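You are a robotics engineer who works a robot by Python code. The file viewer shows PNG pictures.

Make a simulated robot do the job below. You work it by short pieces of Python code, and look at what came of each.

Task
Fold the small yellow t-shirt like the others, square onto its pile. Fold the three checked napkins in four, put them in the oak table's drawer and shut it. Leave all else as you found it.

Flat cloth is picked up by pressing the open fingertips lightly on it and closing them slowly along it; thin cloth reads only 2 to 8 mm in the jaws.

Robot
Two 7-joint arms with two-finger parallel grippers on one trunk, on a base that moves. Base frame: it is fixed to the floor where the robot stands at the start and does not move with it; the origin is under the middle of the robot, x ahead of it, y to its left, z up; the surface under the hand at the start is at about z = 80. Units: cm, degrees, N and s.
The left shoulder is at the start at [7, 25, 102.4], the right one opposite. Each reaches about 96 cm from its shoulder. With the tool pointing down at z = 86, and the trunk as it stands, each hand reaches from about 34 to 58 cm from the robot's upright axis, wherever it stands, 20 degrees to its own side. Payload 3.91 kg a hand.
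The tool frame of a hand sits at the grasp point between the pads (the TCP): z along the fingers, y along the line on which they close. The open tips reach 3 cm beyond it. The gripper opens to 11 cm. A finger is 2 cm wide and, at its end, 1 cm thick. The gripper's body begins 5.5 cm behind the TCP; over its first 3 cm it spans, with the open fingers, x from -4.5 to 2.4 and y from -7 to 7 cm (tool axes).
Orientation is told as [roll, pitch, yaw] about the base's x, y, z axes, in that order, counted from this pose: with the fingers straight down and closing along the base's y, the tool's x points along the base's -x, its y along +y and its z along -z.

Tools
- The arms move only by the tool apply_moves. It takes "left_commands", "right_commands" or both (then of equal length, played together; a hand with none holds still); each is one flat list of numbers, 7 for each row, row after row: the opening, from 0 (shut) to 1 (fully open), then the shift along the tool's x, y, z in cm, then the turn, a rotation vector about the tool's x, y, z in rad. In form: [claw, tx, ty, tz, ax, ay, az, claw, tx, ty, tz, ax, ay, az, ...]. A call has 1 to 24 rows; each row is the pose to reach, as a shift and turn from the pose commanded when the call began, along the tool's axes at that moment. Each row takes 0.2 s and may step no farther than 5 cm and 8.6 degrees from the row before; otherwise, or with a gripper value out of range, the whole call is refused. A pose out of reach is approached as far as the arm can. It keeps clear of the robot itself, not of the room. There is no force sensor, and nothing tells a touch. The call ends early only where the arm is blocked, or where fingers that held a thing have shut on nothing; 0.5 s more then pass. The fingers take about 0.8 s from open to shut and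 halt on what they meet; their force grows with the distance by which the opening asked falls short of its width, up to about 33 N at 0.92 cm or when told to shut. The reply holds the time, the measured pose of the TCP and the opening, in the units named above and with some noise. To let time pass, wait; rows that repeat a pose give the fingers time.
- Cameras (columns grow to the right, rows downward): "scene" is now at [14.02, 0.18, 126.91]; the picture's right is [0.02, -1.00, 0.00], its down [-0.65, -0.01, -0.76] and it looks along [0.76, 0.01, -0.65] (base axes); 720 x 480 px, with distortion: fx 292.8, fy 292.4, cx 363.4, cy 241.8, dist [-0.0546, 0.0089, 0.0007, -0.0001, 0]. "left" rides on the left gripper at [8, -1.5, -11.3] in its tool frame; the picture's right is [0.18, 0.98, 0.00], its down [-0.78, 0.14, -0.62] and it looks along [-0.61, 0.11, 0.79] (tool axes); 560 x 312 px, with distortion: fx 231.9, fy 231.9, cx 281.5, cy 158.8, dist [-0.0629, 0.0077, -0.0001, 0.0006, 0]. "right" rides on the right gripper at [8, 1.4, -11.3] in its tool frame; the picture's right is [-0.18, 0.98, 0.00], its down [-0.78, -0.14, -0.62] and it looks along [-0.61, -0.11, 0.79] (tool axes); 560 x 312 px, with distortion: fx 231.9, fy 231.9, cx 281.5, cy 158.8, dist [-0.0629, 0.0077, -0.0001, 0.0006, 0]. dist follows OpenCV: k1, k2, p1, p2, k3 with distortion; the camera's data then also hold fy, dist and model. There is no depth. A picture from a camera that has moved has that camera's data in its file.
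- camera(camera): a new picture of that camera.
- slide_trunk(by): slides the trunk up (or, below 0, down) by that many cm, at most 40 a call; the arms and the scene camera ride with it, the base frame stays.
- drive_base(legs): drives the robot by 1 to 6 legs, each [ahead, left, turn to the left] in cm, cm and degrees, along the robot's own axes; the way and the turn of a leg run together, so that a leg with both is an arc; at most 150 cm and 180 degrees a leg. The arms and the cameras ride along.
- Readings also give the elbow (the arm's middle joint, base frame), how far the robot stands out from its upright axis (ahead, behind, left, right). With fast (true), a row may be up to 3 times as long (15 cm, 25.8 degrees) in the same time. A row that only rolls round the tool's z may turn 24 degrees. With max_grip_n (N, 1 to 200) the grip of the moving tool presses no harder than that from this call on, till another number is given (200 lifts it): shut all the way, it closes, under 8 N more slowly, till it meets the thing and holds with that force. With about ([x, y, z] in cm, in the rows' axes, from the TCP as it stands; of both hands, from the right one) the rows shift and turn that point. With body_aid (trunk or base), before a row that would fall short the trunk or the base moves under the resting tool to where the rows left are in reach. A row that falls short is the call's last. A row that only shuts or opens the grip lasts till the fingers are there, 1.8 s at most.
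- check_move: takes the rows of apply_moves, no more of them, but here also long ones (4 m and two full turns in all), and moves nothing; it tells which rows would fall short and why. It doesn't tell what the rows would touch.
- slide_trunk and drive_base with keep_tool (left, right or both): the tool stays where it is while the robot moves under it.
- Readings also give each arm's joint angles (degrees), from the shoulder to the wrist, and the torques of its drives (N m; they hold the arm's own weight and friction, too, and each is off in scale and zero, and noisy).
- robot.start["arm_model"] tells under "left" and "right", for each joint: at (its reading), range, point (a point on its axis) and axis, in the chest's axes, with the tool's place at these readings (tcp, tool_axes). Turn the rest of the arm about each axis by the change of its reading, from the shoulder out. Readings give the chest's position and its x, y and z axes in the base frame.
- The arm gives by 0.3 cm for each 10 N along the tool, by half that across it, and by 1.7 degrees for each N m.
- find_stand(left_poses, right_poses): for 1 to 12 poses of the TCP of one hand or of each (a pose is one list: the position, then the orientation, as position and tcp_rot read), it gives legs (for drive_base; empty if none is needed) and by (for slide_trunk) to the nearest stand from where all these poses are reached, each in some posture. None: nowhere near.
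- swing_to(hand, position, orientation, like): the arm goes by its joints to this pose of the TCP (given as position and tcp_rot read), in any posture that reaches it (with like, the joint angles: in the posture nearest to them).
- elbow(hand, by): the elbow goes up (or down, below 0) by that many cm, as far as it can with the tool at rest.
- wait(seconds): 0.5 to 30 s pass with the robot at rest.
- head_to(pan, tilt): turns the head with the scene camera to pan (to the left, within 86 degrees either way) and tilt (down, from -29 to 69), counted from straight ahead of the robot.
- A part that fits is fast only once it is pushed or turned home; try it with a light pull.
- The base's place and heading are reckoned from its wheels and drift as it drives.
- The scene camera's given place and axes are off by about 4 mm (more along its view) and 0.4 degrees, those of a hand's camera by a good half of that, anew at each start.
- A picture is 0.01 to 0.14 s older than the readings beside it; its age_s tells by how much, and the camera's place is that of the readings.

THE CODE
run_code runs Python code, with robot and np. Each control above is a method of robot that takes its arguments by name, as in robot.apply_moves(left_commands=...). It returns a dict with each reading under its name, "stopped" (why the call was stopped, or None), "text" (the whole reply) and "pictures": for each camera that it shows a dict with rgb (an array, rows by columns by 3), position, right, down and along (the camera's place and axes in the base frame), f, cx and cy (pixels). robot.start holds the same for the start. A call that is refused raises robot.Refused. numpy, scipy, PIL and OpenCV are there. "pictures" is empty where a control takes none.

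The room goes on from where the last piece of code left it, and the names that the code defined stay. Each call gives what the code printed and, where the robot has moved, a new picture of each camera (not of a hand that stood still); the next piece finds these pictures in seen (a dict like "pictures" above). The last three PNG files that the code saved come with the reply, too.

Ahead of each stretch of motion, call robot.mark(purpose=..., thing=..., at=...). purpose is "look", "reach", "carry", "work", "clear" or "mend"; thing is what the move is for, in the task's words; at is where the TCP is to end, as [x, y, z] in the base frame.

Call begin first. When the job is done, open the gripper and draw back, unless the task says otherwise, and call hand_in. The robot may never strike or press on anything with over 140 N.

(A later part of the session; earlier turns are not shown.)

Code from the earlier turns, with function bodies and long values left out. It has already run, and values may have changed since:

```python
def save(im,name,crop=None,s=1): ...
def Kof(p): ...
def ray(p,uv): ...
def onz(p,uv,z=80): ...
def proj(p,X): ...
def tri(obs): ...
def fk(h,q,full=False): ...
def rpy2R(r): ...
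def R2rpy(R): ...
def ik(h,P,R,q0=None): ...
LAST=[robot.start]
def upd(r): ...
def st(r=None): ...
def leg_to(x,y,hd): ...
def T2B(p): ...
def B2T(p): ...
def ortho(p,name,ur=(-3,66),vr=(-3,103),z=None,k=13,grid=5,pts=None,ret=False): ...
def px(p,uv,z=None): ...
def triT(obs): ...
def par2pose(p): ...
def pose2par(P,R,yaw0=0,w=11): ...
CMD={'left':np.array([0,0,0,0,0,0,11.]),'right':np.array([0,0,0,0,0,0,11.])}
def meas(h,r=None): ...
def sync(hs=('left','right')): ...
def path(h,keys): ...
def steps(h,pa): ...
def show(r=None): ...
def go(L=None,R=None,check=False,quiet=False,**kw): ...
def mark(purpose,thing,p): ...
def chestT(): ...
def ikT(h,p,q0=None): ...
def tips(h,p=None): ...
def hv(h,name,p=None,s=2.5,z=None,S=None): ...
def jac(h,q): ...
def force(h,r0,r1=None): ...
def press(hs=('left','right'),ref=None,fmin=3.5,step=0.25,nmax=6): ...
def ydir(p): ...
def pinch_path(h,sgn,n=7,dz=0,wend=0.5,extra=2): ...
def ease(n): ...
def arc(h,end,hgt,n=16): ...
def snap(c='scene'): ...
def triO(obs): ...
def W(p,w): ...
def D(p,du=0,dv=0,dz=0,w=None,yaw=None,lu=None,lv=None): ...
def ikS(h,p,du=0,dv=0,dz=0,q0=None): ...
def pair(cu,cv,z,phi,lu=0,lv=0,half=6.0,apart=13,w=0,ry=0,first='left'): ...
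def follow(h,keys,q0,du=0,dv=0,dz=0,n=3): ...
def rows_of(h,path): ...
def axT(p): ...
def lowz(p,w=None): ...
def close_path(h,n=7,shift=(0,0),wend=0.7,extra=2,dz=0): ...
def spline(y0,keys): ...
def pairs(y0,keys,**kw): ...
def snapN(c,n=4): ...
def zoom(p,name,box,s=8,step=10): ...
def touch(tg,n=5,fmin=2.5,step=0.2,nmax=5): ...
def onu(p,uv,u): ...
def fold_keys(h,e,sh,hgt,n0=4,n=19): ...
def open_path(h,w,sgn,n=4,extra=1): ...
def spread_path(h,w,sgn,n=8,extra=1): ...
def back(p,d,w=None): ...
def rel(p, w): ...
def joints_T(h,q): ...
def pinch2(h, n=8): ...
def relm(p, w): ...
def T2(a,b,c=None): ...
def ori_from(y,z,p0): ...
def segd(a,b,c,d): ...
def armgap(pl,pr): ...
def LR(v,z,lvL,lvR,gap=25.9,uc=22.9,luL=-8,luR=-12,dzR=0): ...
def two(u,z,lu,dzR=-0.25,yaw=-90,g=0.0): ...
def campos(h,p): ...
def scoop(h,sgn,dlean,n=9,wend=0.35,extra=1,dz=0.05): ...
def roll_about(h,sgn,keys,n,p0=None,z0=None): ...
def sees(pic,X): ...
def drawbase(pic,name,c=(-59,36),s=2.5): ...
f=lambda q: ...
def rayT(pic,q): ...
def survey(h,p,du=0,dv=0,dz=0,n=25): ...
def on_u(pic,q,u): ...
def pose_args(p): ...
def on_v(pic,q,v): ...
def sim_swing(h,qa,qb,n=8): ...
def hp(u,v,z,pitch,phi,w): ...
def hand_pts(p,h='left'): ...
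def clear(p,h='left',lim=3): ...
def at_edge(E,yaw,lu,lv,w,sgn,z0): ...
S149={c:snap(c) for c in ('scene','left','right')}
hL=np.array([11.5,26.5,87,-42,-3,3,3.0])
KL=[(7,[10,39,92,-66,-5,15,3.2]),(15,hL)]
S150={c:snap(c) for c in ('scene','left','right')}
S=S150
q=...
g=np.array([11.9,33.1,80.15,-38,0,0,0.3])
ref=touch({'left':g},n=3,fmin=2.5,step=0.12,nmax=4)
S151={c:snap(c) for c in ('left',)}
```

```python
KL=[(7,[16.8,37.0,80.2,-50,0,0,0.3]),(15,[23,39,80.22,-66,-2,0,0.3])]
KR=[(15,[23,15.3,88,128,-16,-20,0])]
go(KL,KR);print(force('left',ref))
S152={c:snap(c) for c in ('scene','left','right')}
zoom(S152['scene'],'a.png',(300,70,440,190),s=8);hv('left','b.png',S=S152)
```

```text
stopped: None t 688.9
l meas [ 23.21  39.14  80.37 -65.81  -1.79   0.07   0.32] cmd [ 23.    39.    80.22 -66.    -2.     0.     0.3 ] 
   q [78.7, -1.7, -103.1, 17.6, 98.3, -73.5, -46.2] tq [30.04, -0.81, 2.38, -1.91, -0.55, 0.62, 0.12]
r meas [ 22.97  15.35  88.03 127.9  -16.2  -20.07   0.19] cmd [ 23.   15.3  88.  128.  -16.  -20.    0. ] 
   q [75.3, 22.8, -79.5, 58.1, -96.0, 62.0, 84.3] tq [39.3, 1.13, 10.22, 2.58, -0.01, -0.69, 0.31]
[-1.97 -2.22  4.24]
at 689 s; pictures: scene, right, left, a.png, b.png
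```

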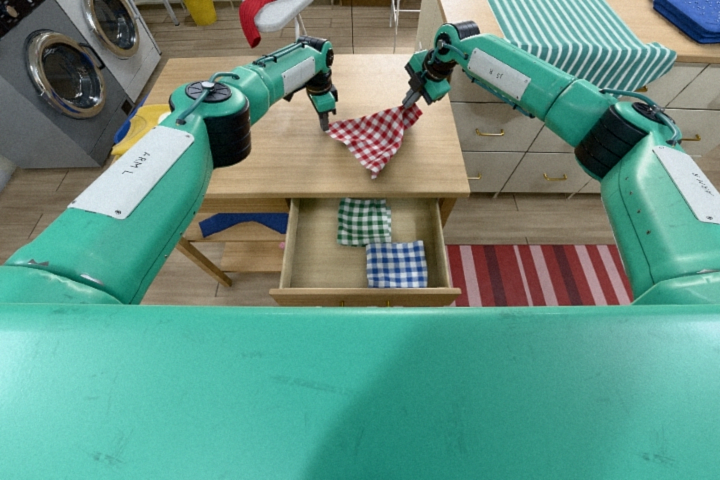

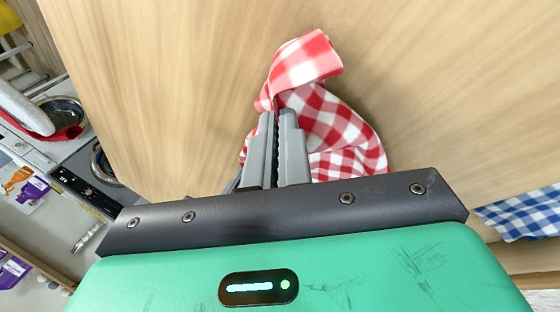

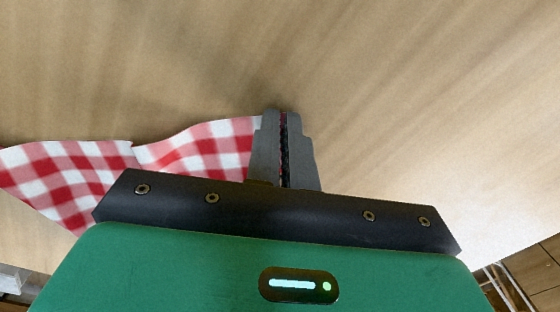

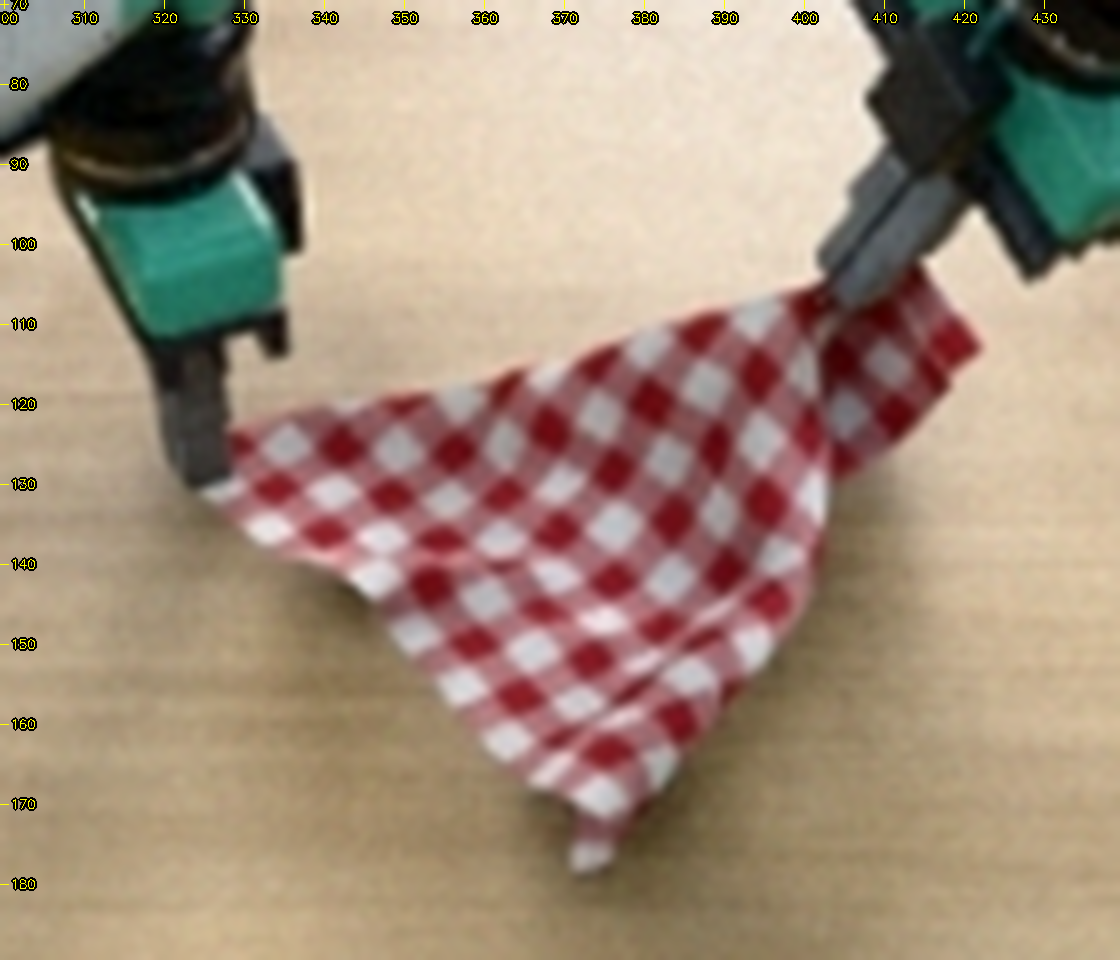

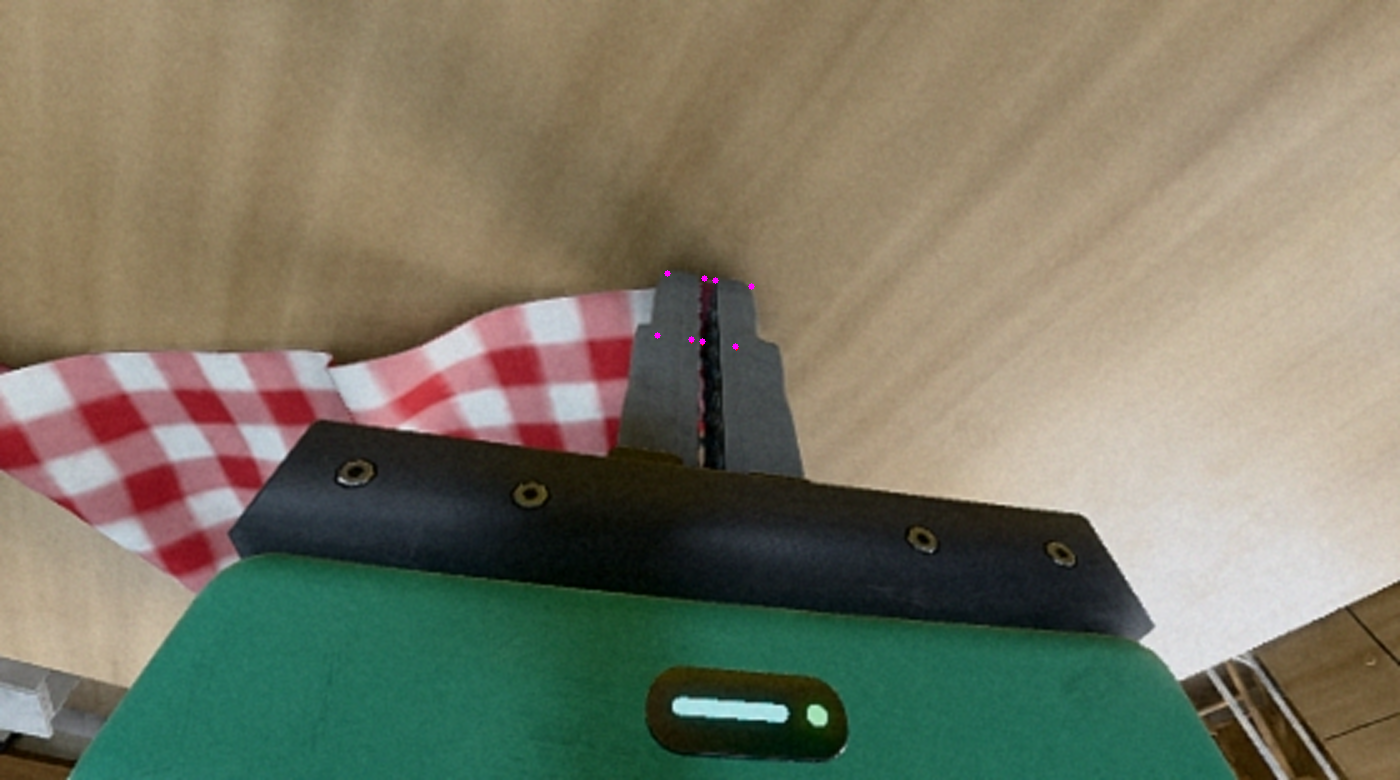

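```python
print(px(S152['scene'],(351.5,151),81).round(1),px(S152['left'],f((199,351)),81).round(1),triT([(S152['scene'],(351,151.3)),(S152['left'],f((199,351)))]))
hL=np.array([15.2,28.6,85.5,-61,0,0,3.5])
KL=[(3,[22.6,38.6,82.8,-66,-2,0,0.6]),(8,[18.5,33,86,-63,-1,0,2.4]),(13,hL)]
print(armgap(hL,CMD['right'])[0])
mark('mend','red checked napkin',D(hL,dz=-5.3))
go(KL,None)
S153={c:snap(c) for c in ('scene','left','right')}
hv('left','b.png',S=S153,z=80.6);ortho(S153['left'],'o.png',ur=(2,28),vr=(16,42),z=81,k=36,grid=2);zoom(S153['scene'],'a.png',(300,40,460,190),s=7)
```

```text
[14.1 30.6 81. ] [11.6 30.4 81. ] (array([12.27, 31.  , 82.09]), array([0.55, 0.55]))
(np.float64(15.6), 7, 7)
stopped: None t 692.0
l meas [ 15.3   28.75  85.47 -61.12  -0.21  -0.23   3.39] cmd [ 15.2  28.6  85.5 -61.    0.    0.    3.5] 
   q [87.0, 3.7, -107.2, 50.6, 98.3, -74.5, -14.8] tq [31.75, -0.26, 8.13, -2.13, -0.14, 0.36, 0.08]
r meas [ 23.05  15.36  87.92 127.91 -16.12 -20.01   0.19] cmd [ 23.   15.3  88.  128.  -16.  -20.    0. ] 
   q [75.2, 22.8, -79.6, 58.2, -96.1, 61.9, 84.3] tq [39.96, 0.79, 10.37, 2.68, 0.04, -0.58, 0.1]
at 692 s; pictures: scene, left, b.png, o.png, a.png
```

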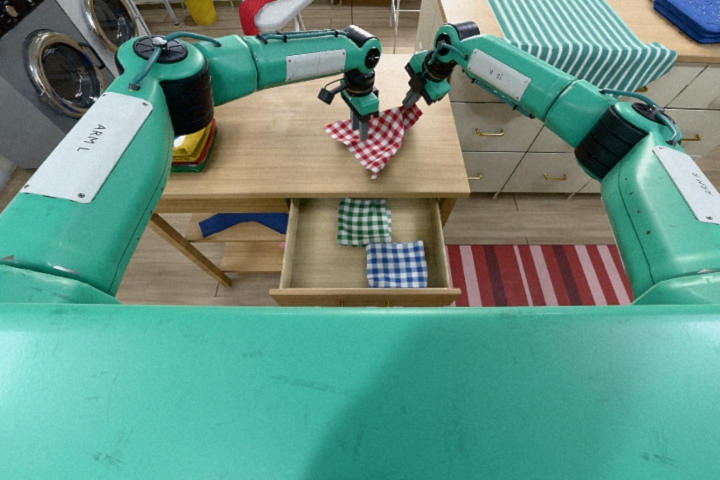

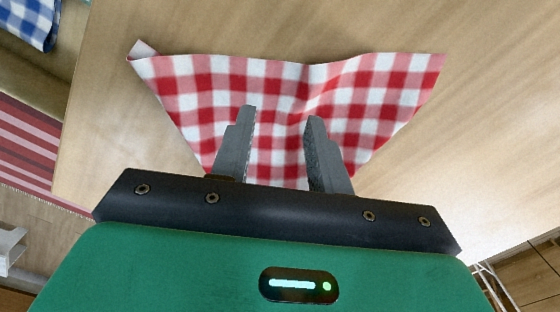

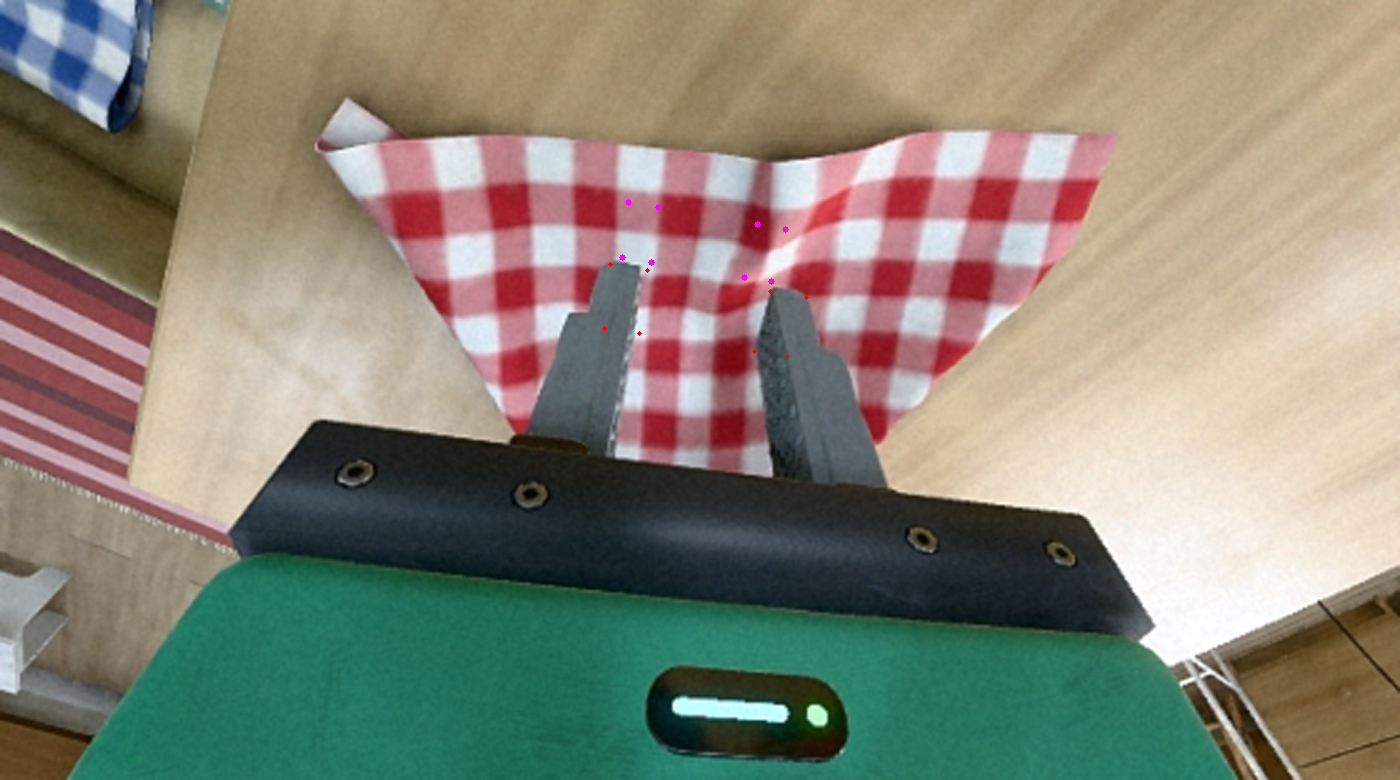

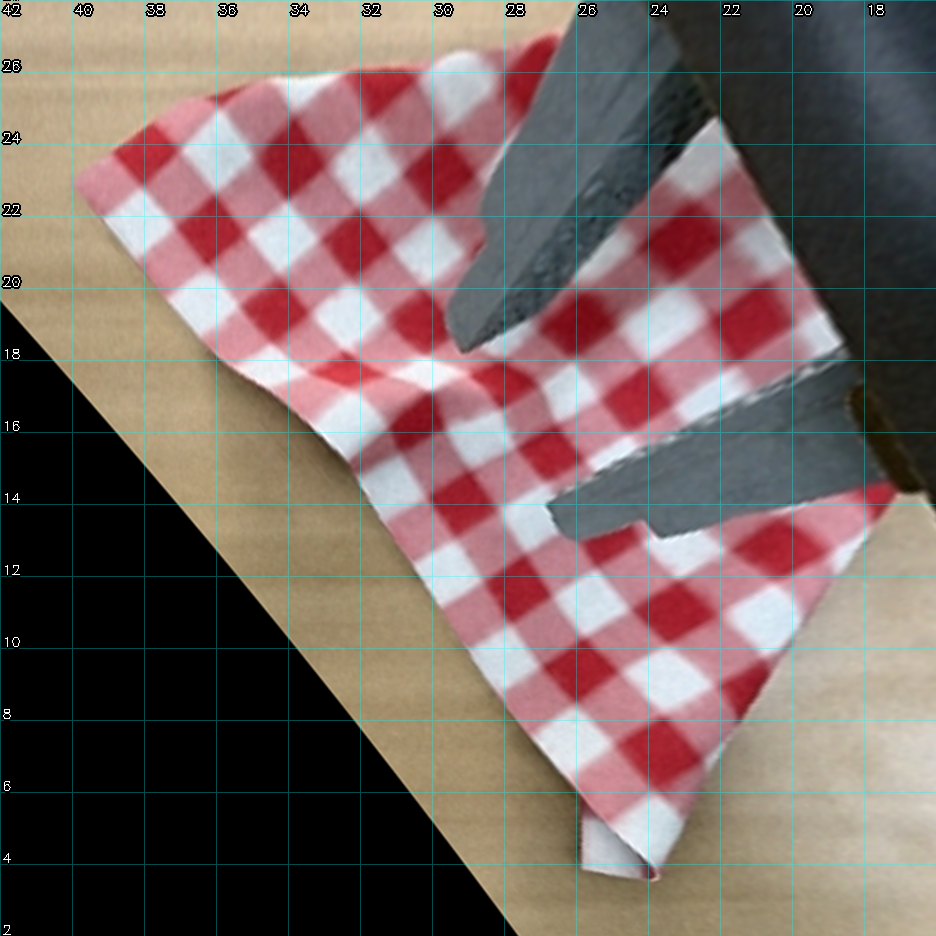

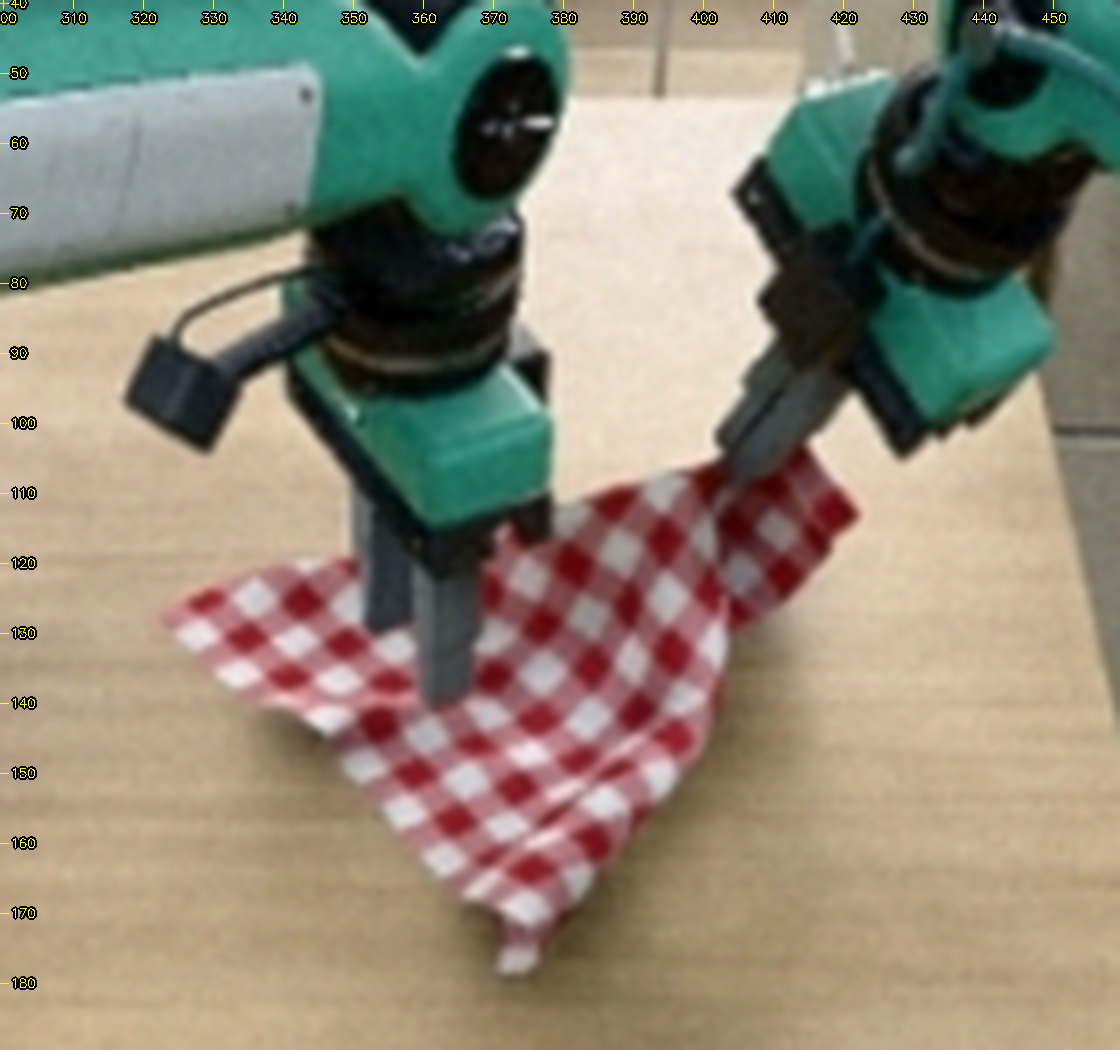

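```python
S=S153
for n,a,b in (('r1c10',(351,148.7),(728,178)),('r1c12',(356.7,155.3),(640,168)),('r1c8',(346,142),(795,183)),('r3c10',(360,144.5),(715,255)),('r3c12',(366,150.5),(635,247)),('r1c14',(362.5,162),(550,160)),('r1c4',(333,136),(962,153)),('r1c2',(327,130),(1052,155))):
    X,e=triT([(S['scene'],a),(S['left'],f(b))]);print(n,X,e,px(S['left'],f(b),80.4).round(2),px(S['scene'],a,80.4).round(2))
zoom(S['left'],'a.png',(225,45,345,130),s=10)
```

```text
r1c10 [14.43 30.94 81.4 ] [0.25 0.25] [14.57 30.98 80.4 ] [15.59 30.76 80.4 ]
r1c12 [12.15 29.35 81.14] [0.28 0.28] [12.13 29.42 80.4 ] [13.05 29.12 80.4 ]
r1c8 [15.77 32.32 82.61] [0.26 0.26] [16.39 32.26 80.4 ] [18.26 32.26 80.4 ]
r3c10 [15.89 28.55 81.38] [0.41 0.41] [15.98 28.62 80.4 ] [17.24 28.22 80.4 ]
r3c12 [13.66 26.93 81.22] [0.49 0.49] [13.58 27.07 80.4 ] [14.88 26.52 80.4 ]
r1c14 [ 9.8  27.75 81.  ] [0.28 0.28] [ 9.69 27.8  80.4 ] [10.54 27.51 80.4 ]
r1c4 [19.24 36.14 81.75] [0.21 0.21] [19.89 36.45 80.4 ] [20.75 36.13 80.4 ]
r1c2 [20.9  37.84 82.52] [0.17 0.17] [22.24 38.38 80.4 ] [23.3  38.04 80.4 ]
at 692 s; pictures: a.png
```

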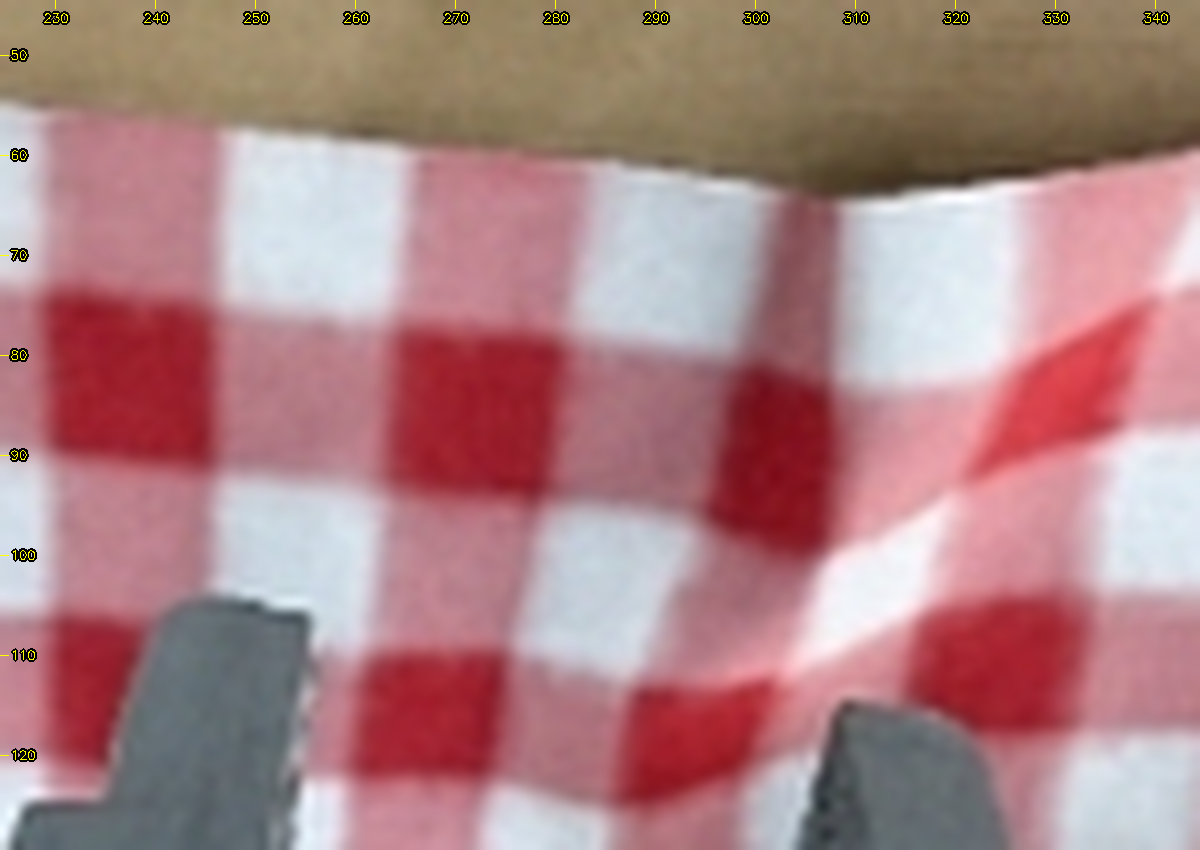

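```python
c=px(S['left'],(279.3,88),80.5);c0=px(S['left'],(283,61),80.5);c1=px(S['left'],(275.5,111),80.5);hd=np.degrees(np.arctan2(*(c1-c0)[1::-1]));print(c,hd)
g=np.array([c[0],c[1],80.15,hd,0,0,3.3]);g[:2]-=0.15*axT(g)[:2,1];print(g)
mark('mend','red checked napkin',g)
ref=LAST[0]
go([(5,D(g,dz=1.6))],None,quiet=True)
ref=touch({'left':g},n=3,fmin=2.5,step=0.12,nmax=4)
S154={c:snap(c) for c in ('left',)}
go(pinch2('left'),None)
S155={c:snap(c) for c in ('scene','left')}
hv('left','a.png',S=S154,p=g);hv('left','b.png',S=S155)
```

```text
[14.72 29.27 80.5 ] -59.402497850178115
[ 14.59  29.19  80.15 -59.4    0.     0.     3.3 ]
left z 80.38 [-0.94  0.41  6.79]
stopped: None t 702.8
l meas [ 14.68  29.35  80.38 -59.42  -0.07  -0.27   0.19] cmd [ 14.59  29.19  80.22 -59.4    0.     0.     0.  ] 
   q [82.4, 3.6, -107.2, 49.0, 95.5, -71.6, -13.7] tq [29.0, -0.75, 6.6, -1.09, 0.0, 0.32, 0.05]
r meas [ 23.01  15.4   87.98 127.9  -16.2  -20.07   0.19] cmd [ 23.   15.3  88.  128.  -16.  -20.    0. ] 
   q [75.2, 22.7, -79.5, 58.0, -96.0, 61.9, 84.3] tq [39.26, 1.01, 9.91, 2.89, 0.12, -0.65, 0.24]
at 703 s; pictures: scene, left, a.png, b.png
```

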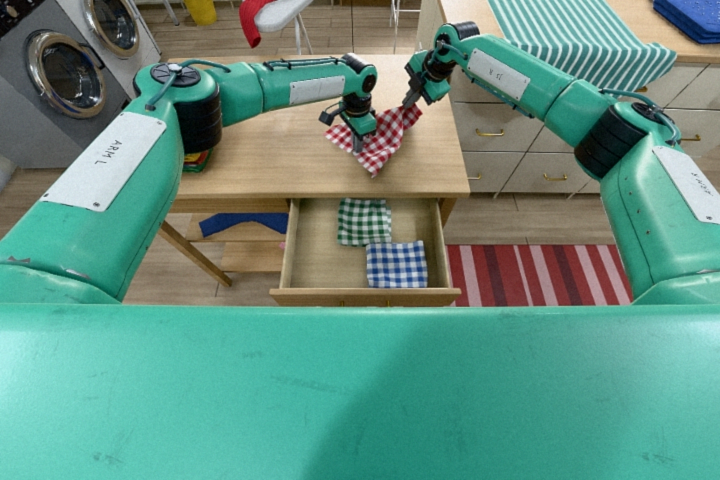

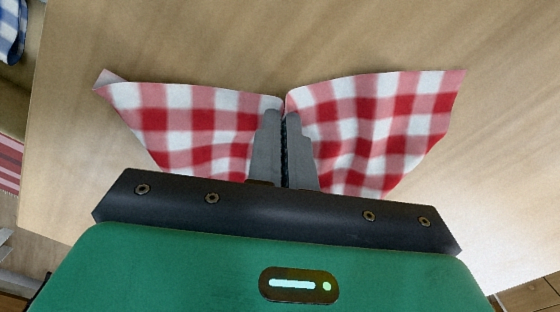

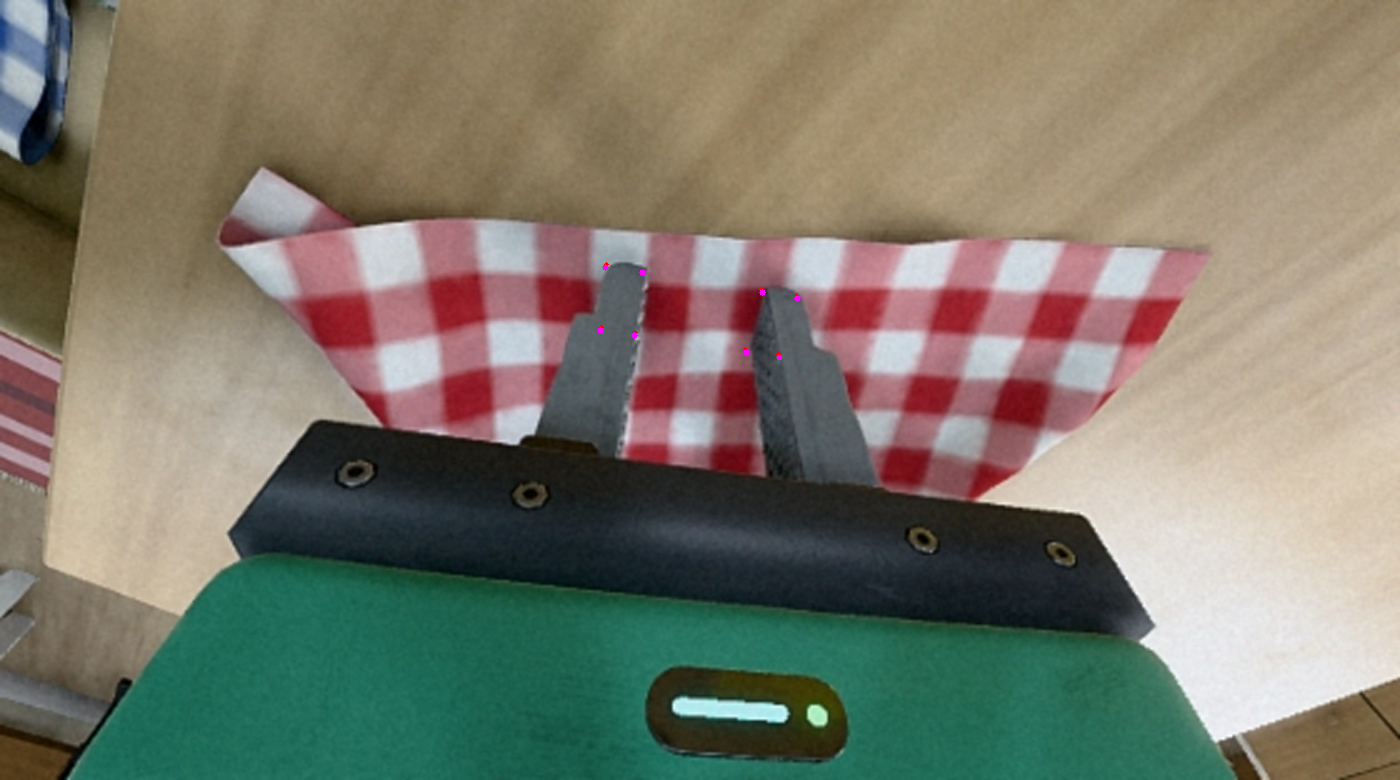

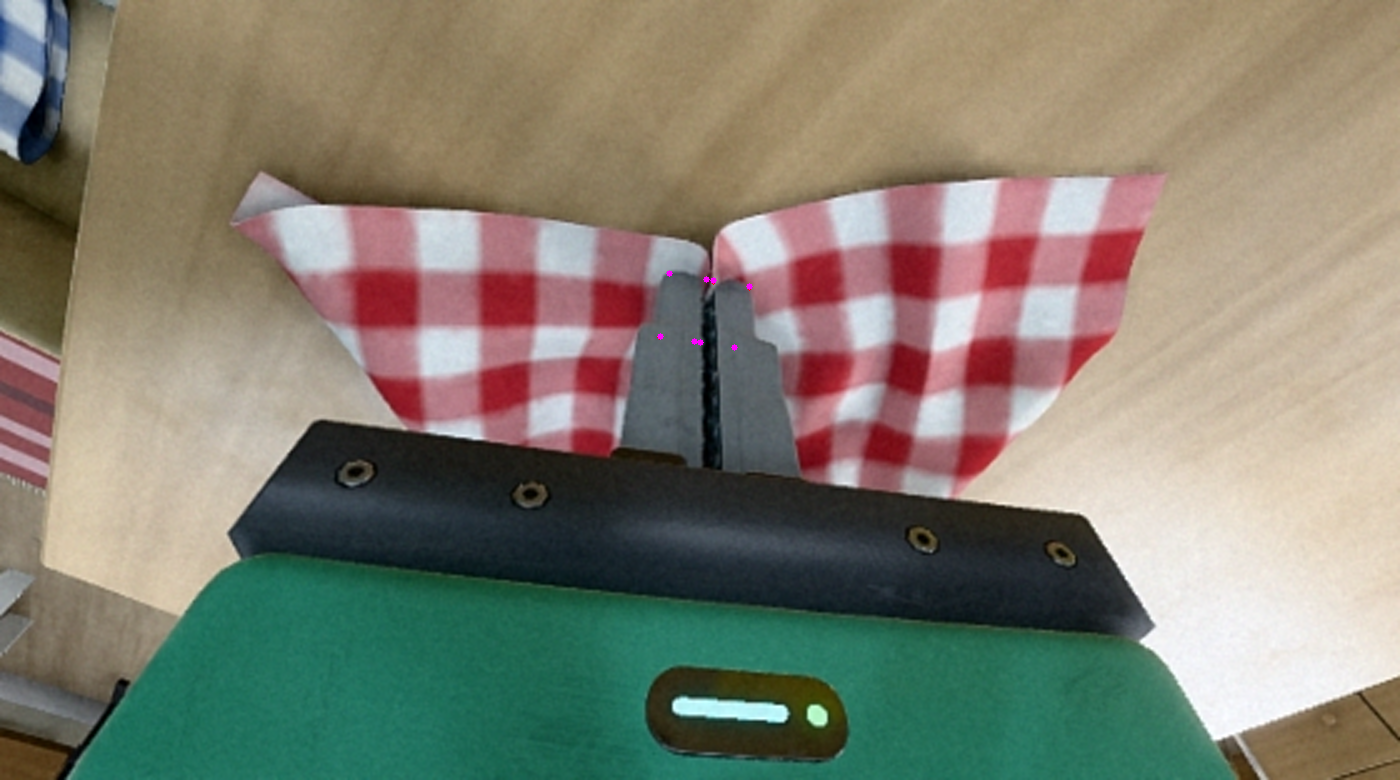

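```python
KL=[(5,[14.8,30.5,85.5,-62,-2,3,0]),(10,[16,32,92.5,-70,-6,5,0]),(16,[19.5,33.3,99,-82,-12,5,0])]
KR=[(5,[22.8,14.5,90.5,124,-16,-18,0]),(10,[22.3,14.4,94.5,113,-15,-13,0]),(16,[22,14.4,98.8,98,-14,-7,0])]
PL,PR=path('left',KL),path('right',KR);print(np.linalg.norm(PL[:,:3]-PR[:,:3],axis=1).round(1),[armgap(a,b)[0][0] for a,b in zip(PL[::5],PR[::5])])
go(KL,KR,check=True)
mark('mend','red checked napkin',KL[-1][1])
go(KL,KR)
S156={c:snap(c) for c in ('scene','left','right')}
zoom(S156['scene'],'a.png',(300,30,460,170),s=7);hv('left','b.png',S=S156);hv('right','c.png',S=S156)
```

```text
[18.  18.1 18.3 18.5 18.6 18.6 18.7 18.7 18.7 18.8 18.8 18.9 18.9 19.  19.  19.1] [np.float64(16.6), np.float64(18.4), np.float64(18.7), np.float64(19.1)]
{'left': array([1.6, 3. ]), 'right': array([1. , 3.4])} every row is in reach
stopped: None t 706.5
l meas [ 19.55  33.49  98.95 -81.97 -12.15   4.89   0.19] cmd [ 19.5  33.3  99.  -82.  -12.    5.    0. ] 
   q [97.3, 14.6, -102.9, 62.3, 95.6, -71.5, -34.4] tq [32.26, -0.97, 9.43, -1.99, -0.36, 0.57, 0.06]
r meas [ 22.05  14.54  98.79  98.13 -14.    -7.11   0.16] cmd [ 22.   14.4  98.8  98.  -14.   -7.    0. ] 
   q [86.4, 21.1, -82.1, 61.2, -99.7, 78.6, 121.7] tq [40.32, 1.06, 10.65, 2.18, -0.31, -0.55, 0.33]
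at 707 s; pictures: scene, right, left, a.png, b.png, c.png
```

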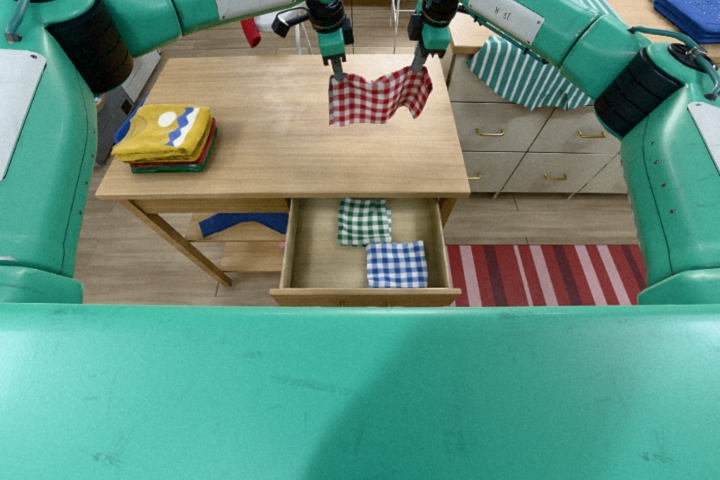

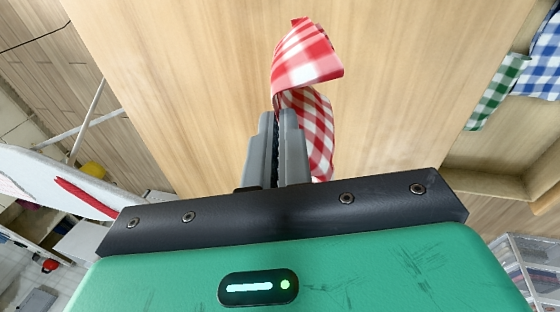

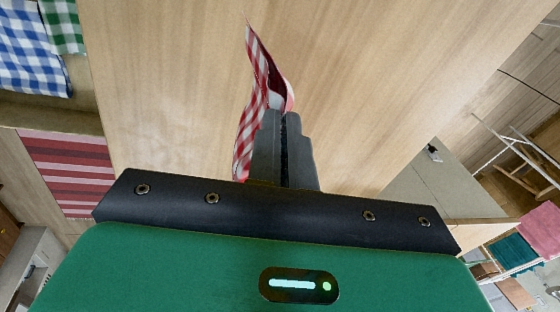

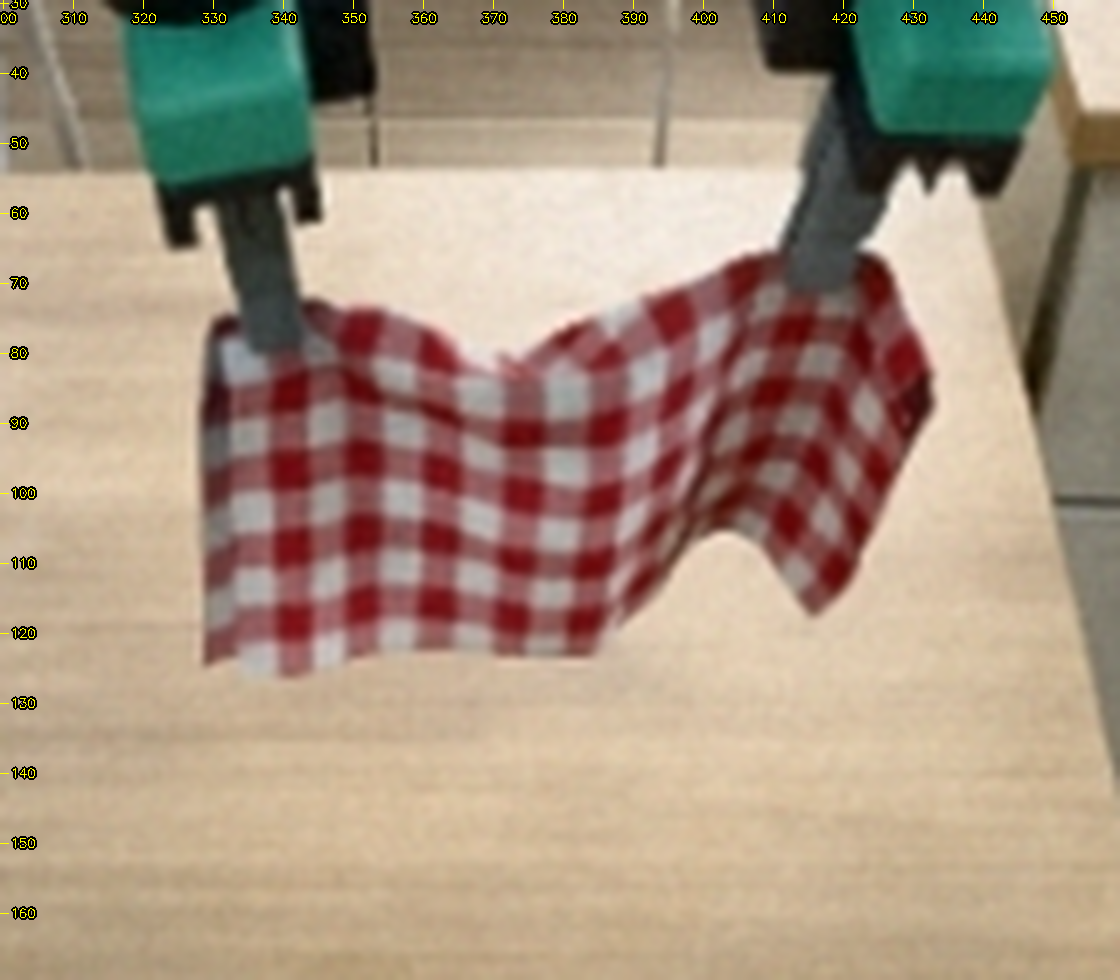

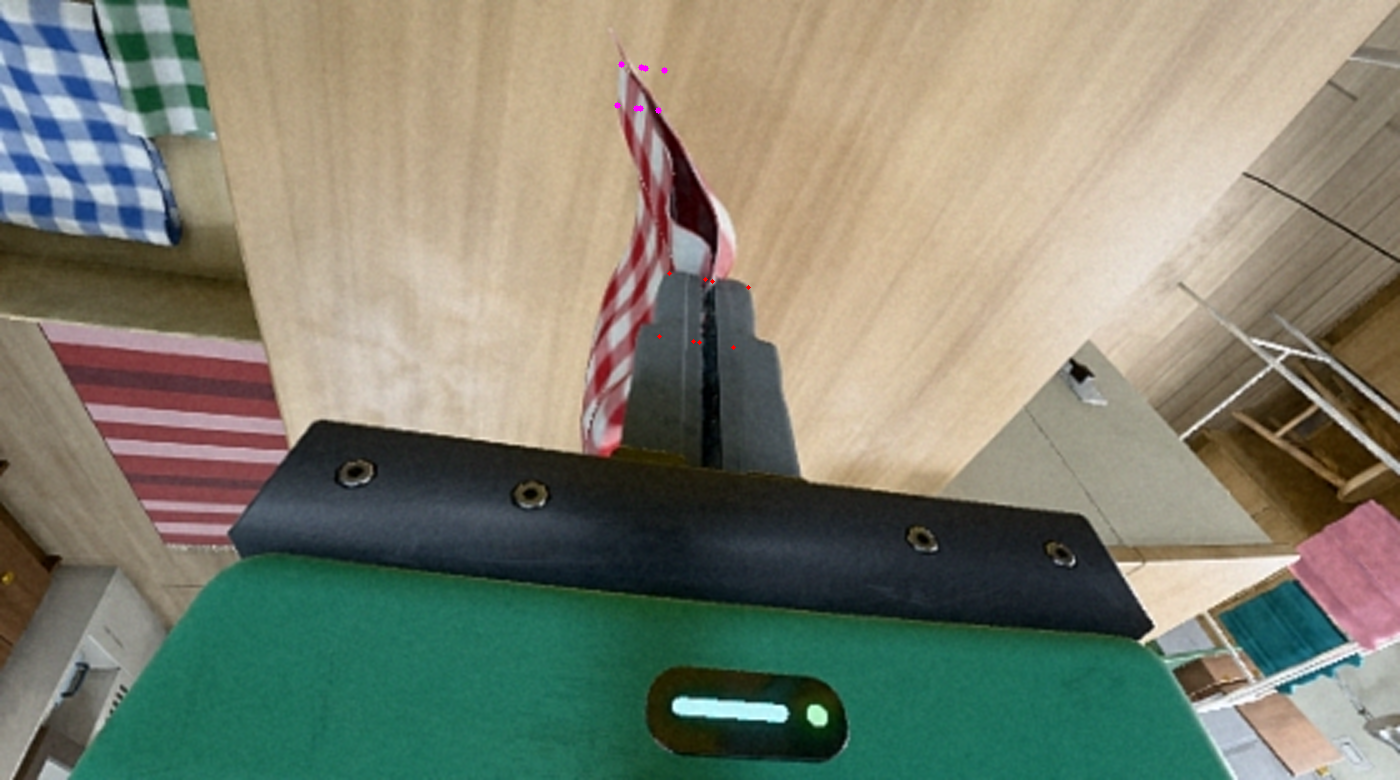

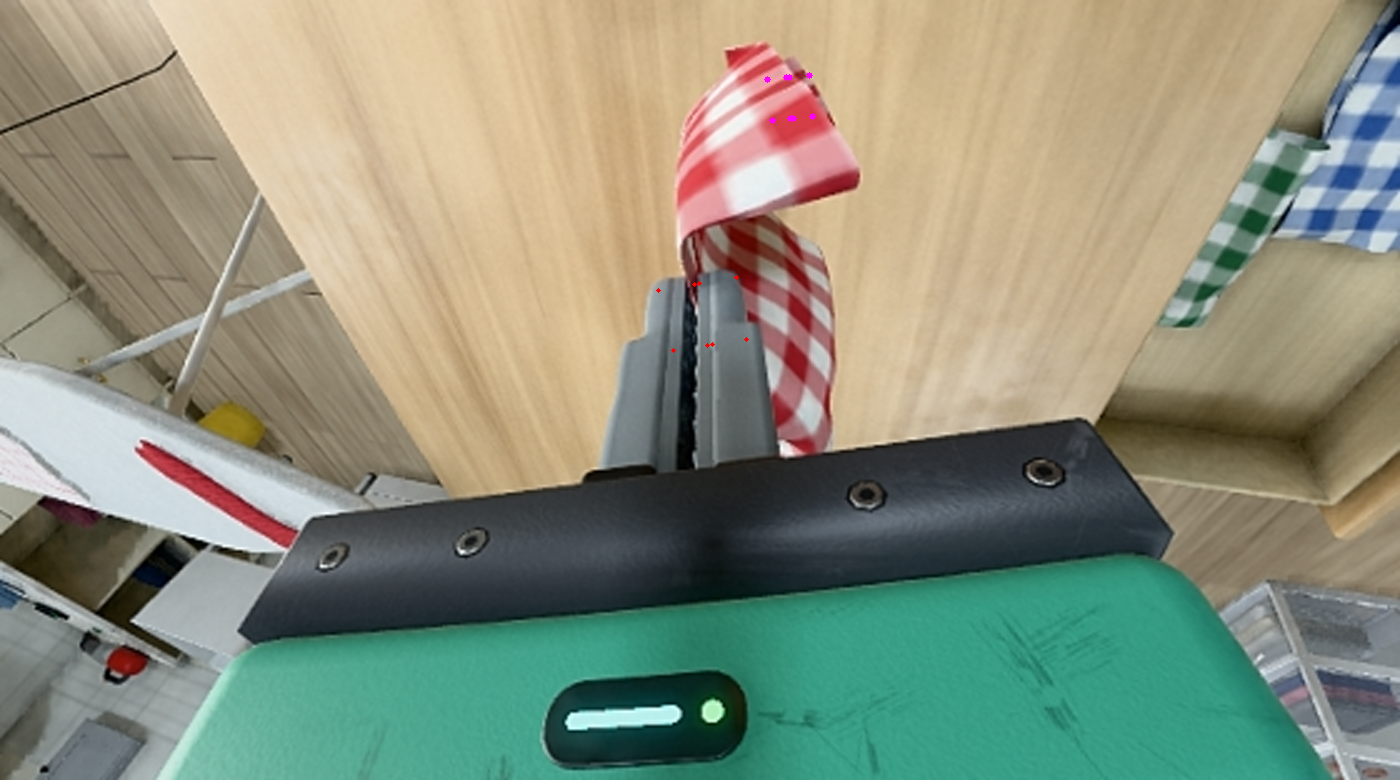

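```python
def two2(u,v,z,lu,hd=-86,gap=19.9,dzR=-0.25,lvL=4,lvR=-5):
    d=np.array([np.cos(np.radians(hd)),np.sin(np.radians(hd))])*gap/2
    return np.array([u-d[0],v-d[1],z,hd,lu,lvL,0]),np.array([u+d[0],v+d[1],z+dzR,hd+180,lu,lvR,0])
K=[(6,two2(25.5,20,97.3,-18,hd=-85)),(10,two2(24,21.5,93,-22)),(15,two2(18.5,25,88.5,-28))]
K2=[(5,two2(12,26.5,84.5,-33)),(11,two2(6.5,27,81.35,-37))]
print(ikT('right',K[0][1][1]),ikT('left',K[0][1][0]),ikT('right',K2[-1][1][1]),ikT('left',K2[-1][1][0]))
go([(i,k[0]) for i,k in K]+[(19,K2[0][1][0]),(24,K2[1][1][0])],[(i,k[1]) for i,k in K]+[(19,K2[0][1][1]),(24,K2[1][1][1])],check=True)
mark('mend','red checked napkin',K2[-1][1][0])
go([(i,k[0]) for i,k in K],[(i,k[1]) for i,k in K])
S157={c:snap(c) for c in ('scene','left','right')}
zoom(S157['scene'],'a.png',(290,50,450,180),s=7);hv('left','b.png',S=S157);hv('right','c.png',S=S157)
```

```text
(array([  86.,   20.,  -83.,   52., -102.,   74.,  117.]), 0.0) (array([  94.,    5., -104.,   47.,   93.,  -67.,  -42.]), 0.0) (array([  61.,   34.,  -84.,  102., -151.,   68.,  163.]), 0.0) (array([  77.,   32., -105.,  104.,   33.,  -64.,    6.]), 0.0)
{'left': array([2.2, 1.5]), 'right': array([2.2, 1.3])} every row is in reach
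stopped: None t 711.8
l meas [ 17.82  35.1   88.49 -86.12 -27.74   4.06   0.19] cmd [ 17.81  34.93  88.5  -86.   -28.     4.     0.  ] 
   q [93.5, 20.3, -113.6, 79.5, 71.0, -52.4, -15.6] tq [30.12, -1.21, 9.43, -1.28, -0.77, 0.57, 0.11]
r meas [ 19.26  15.21  88.37  94.15 -27.98  -5.06   0.16] cmd [ 19.19  15.07  88.25  94.   -28.    -5.     0.  ] 
   q [78.3, 27.4, -89.1, 78.7, -120.3, 62.9, 143.7] tq [37.27, 1.63, 11.98, 2.15, -0.35, -0.42, 0.21]
at 712 s; pictures: scene, right, left, a.png, b.png, c.png
```

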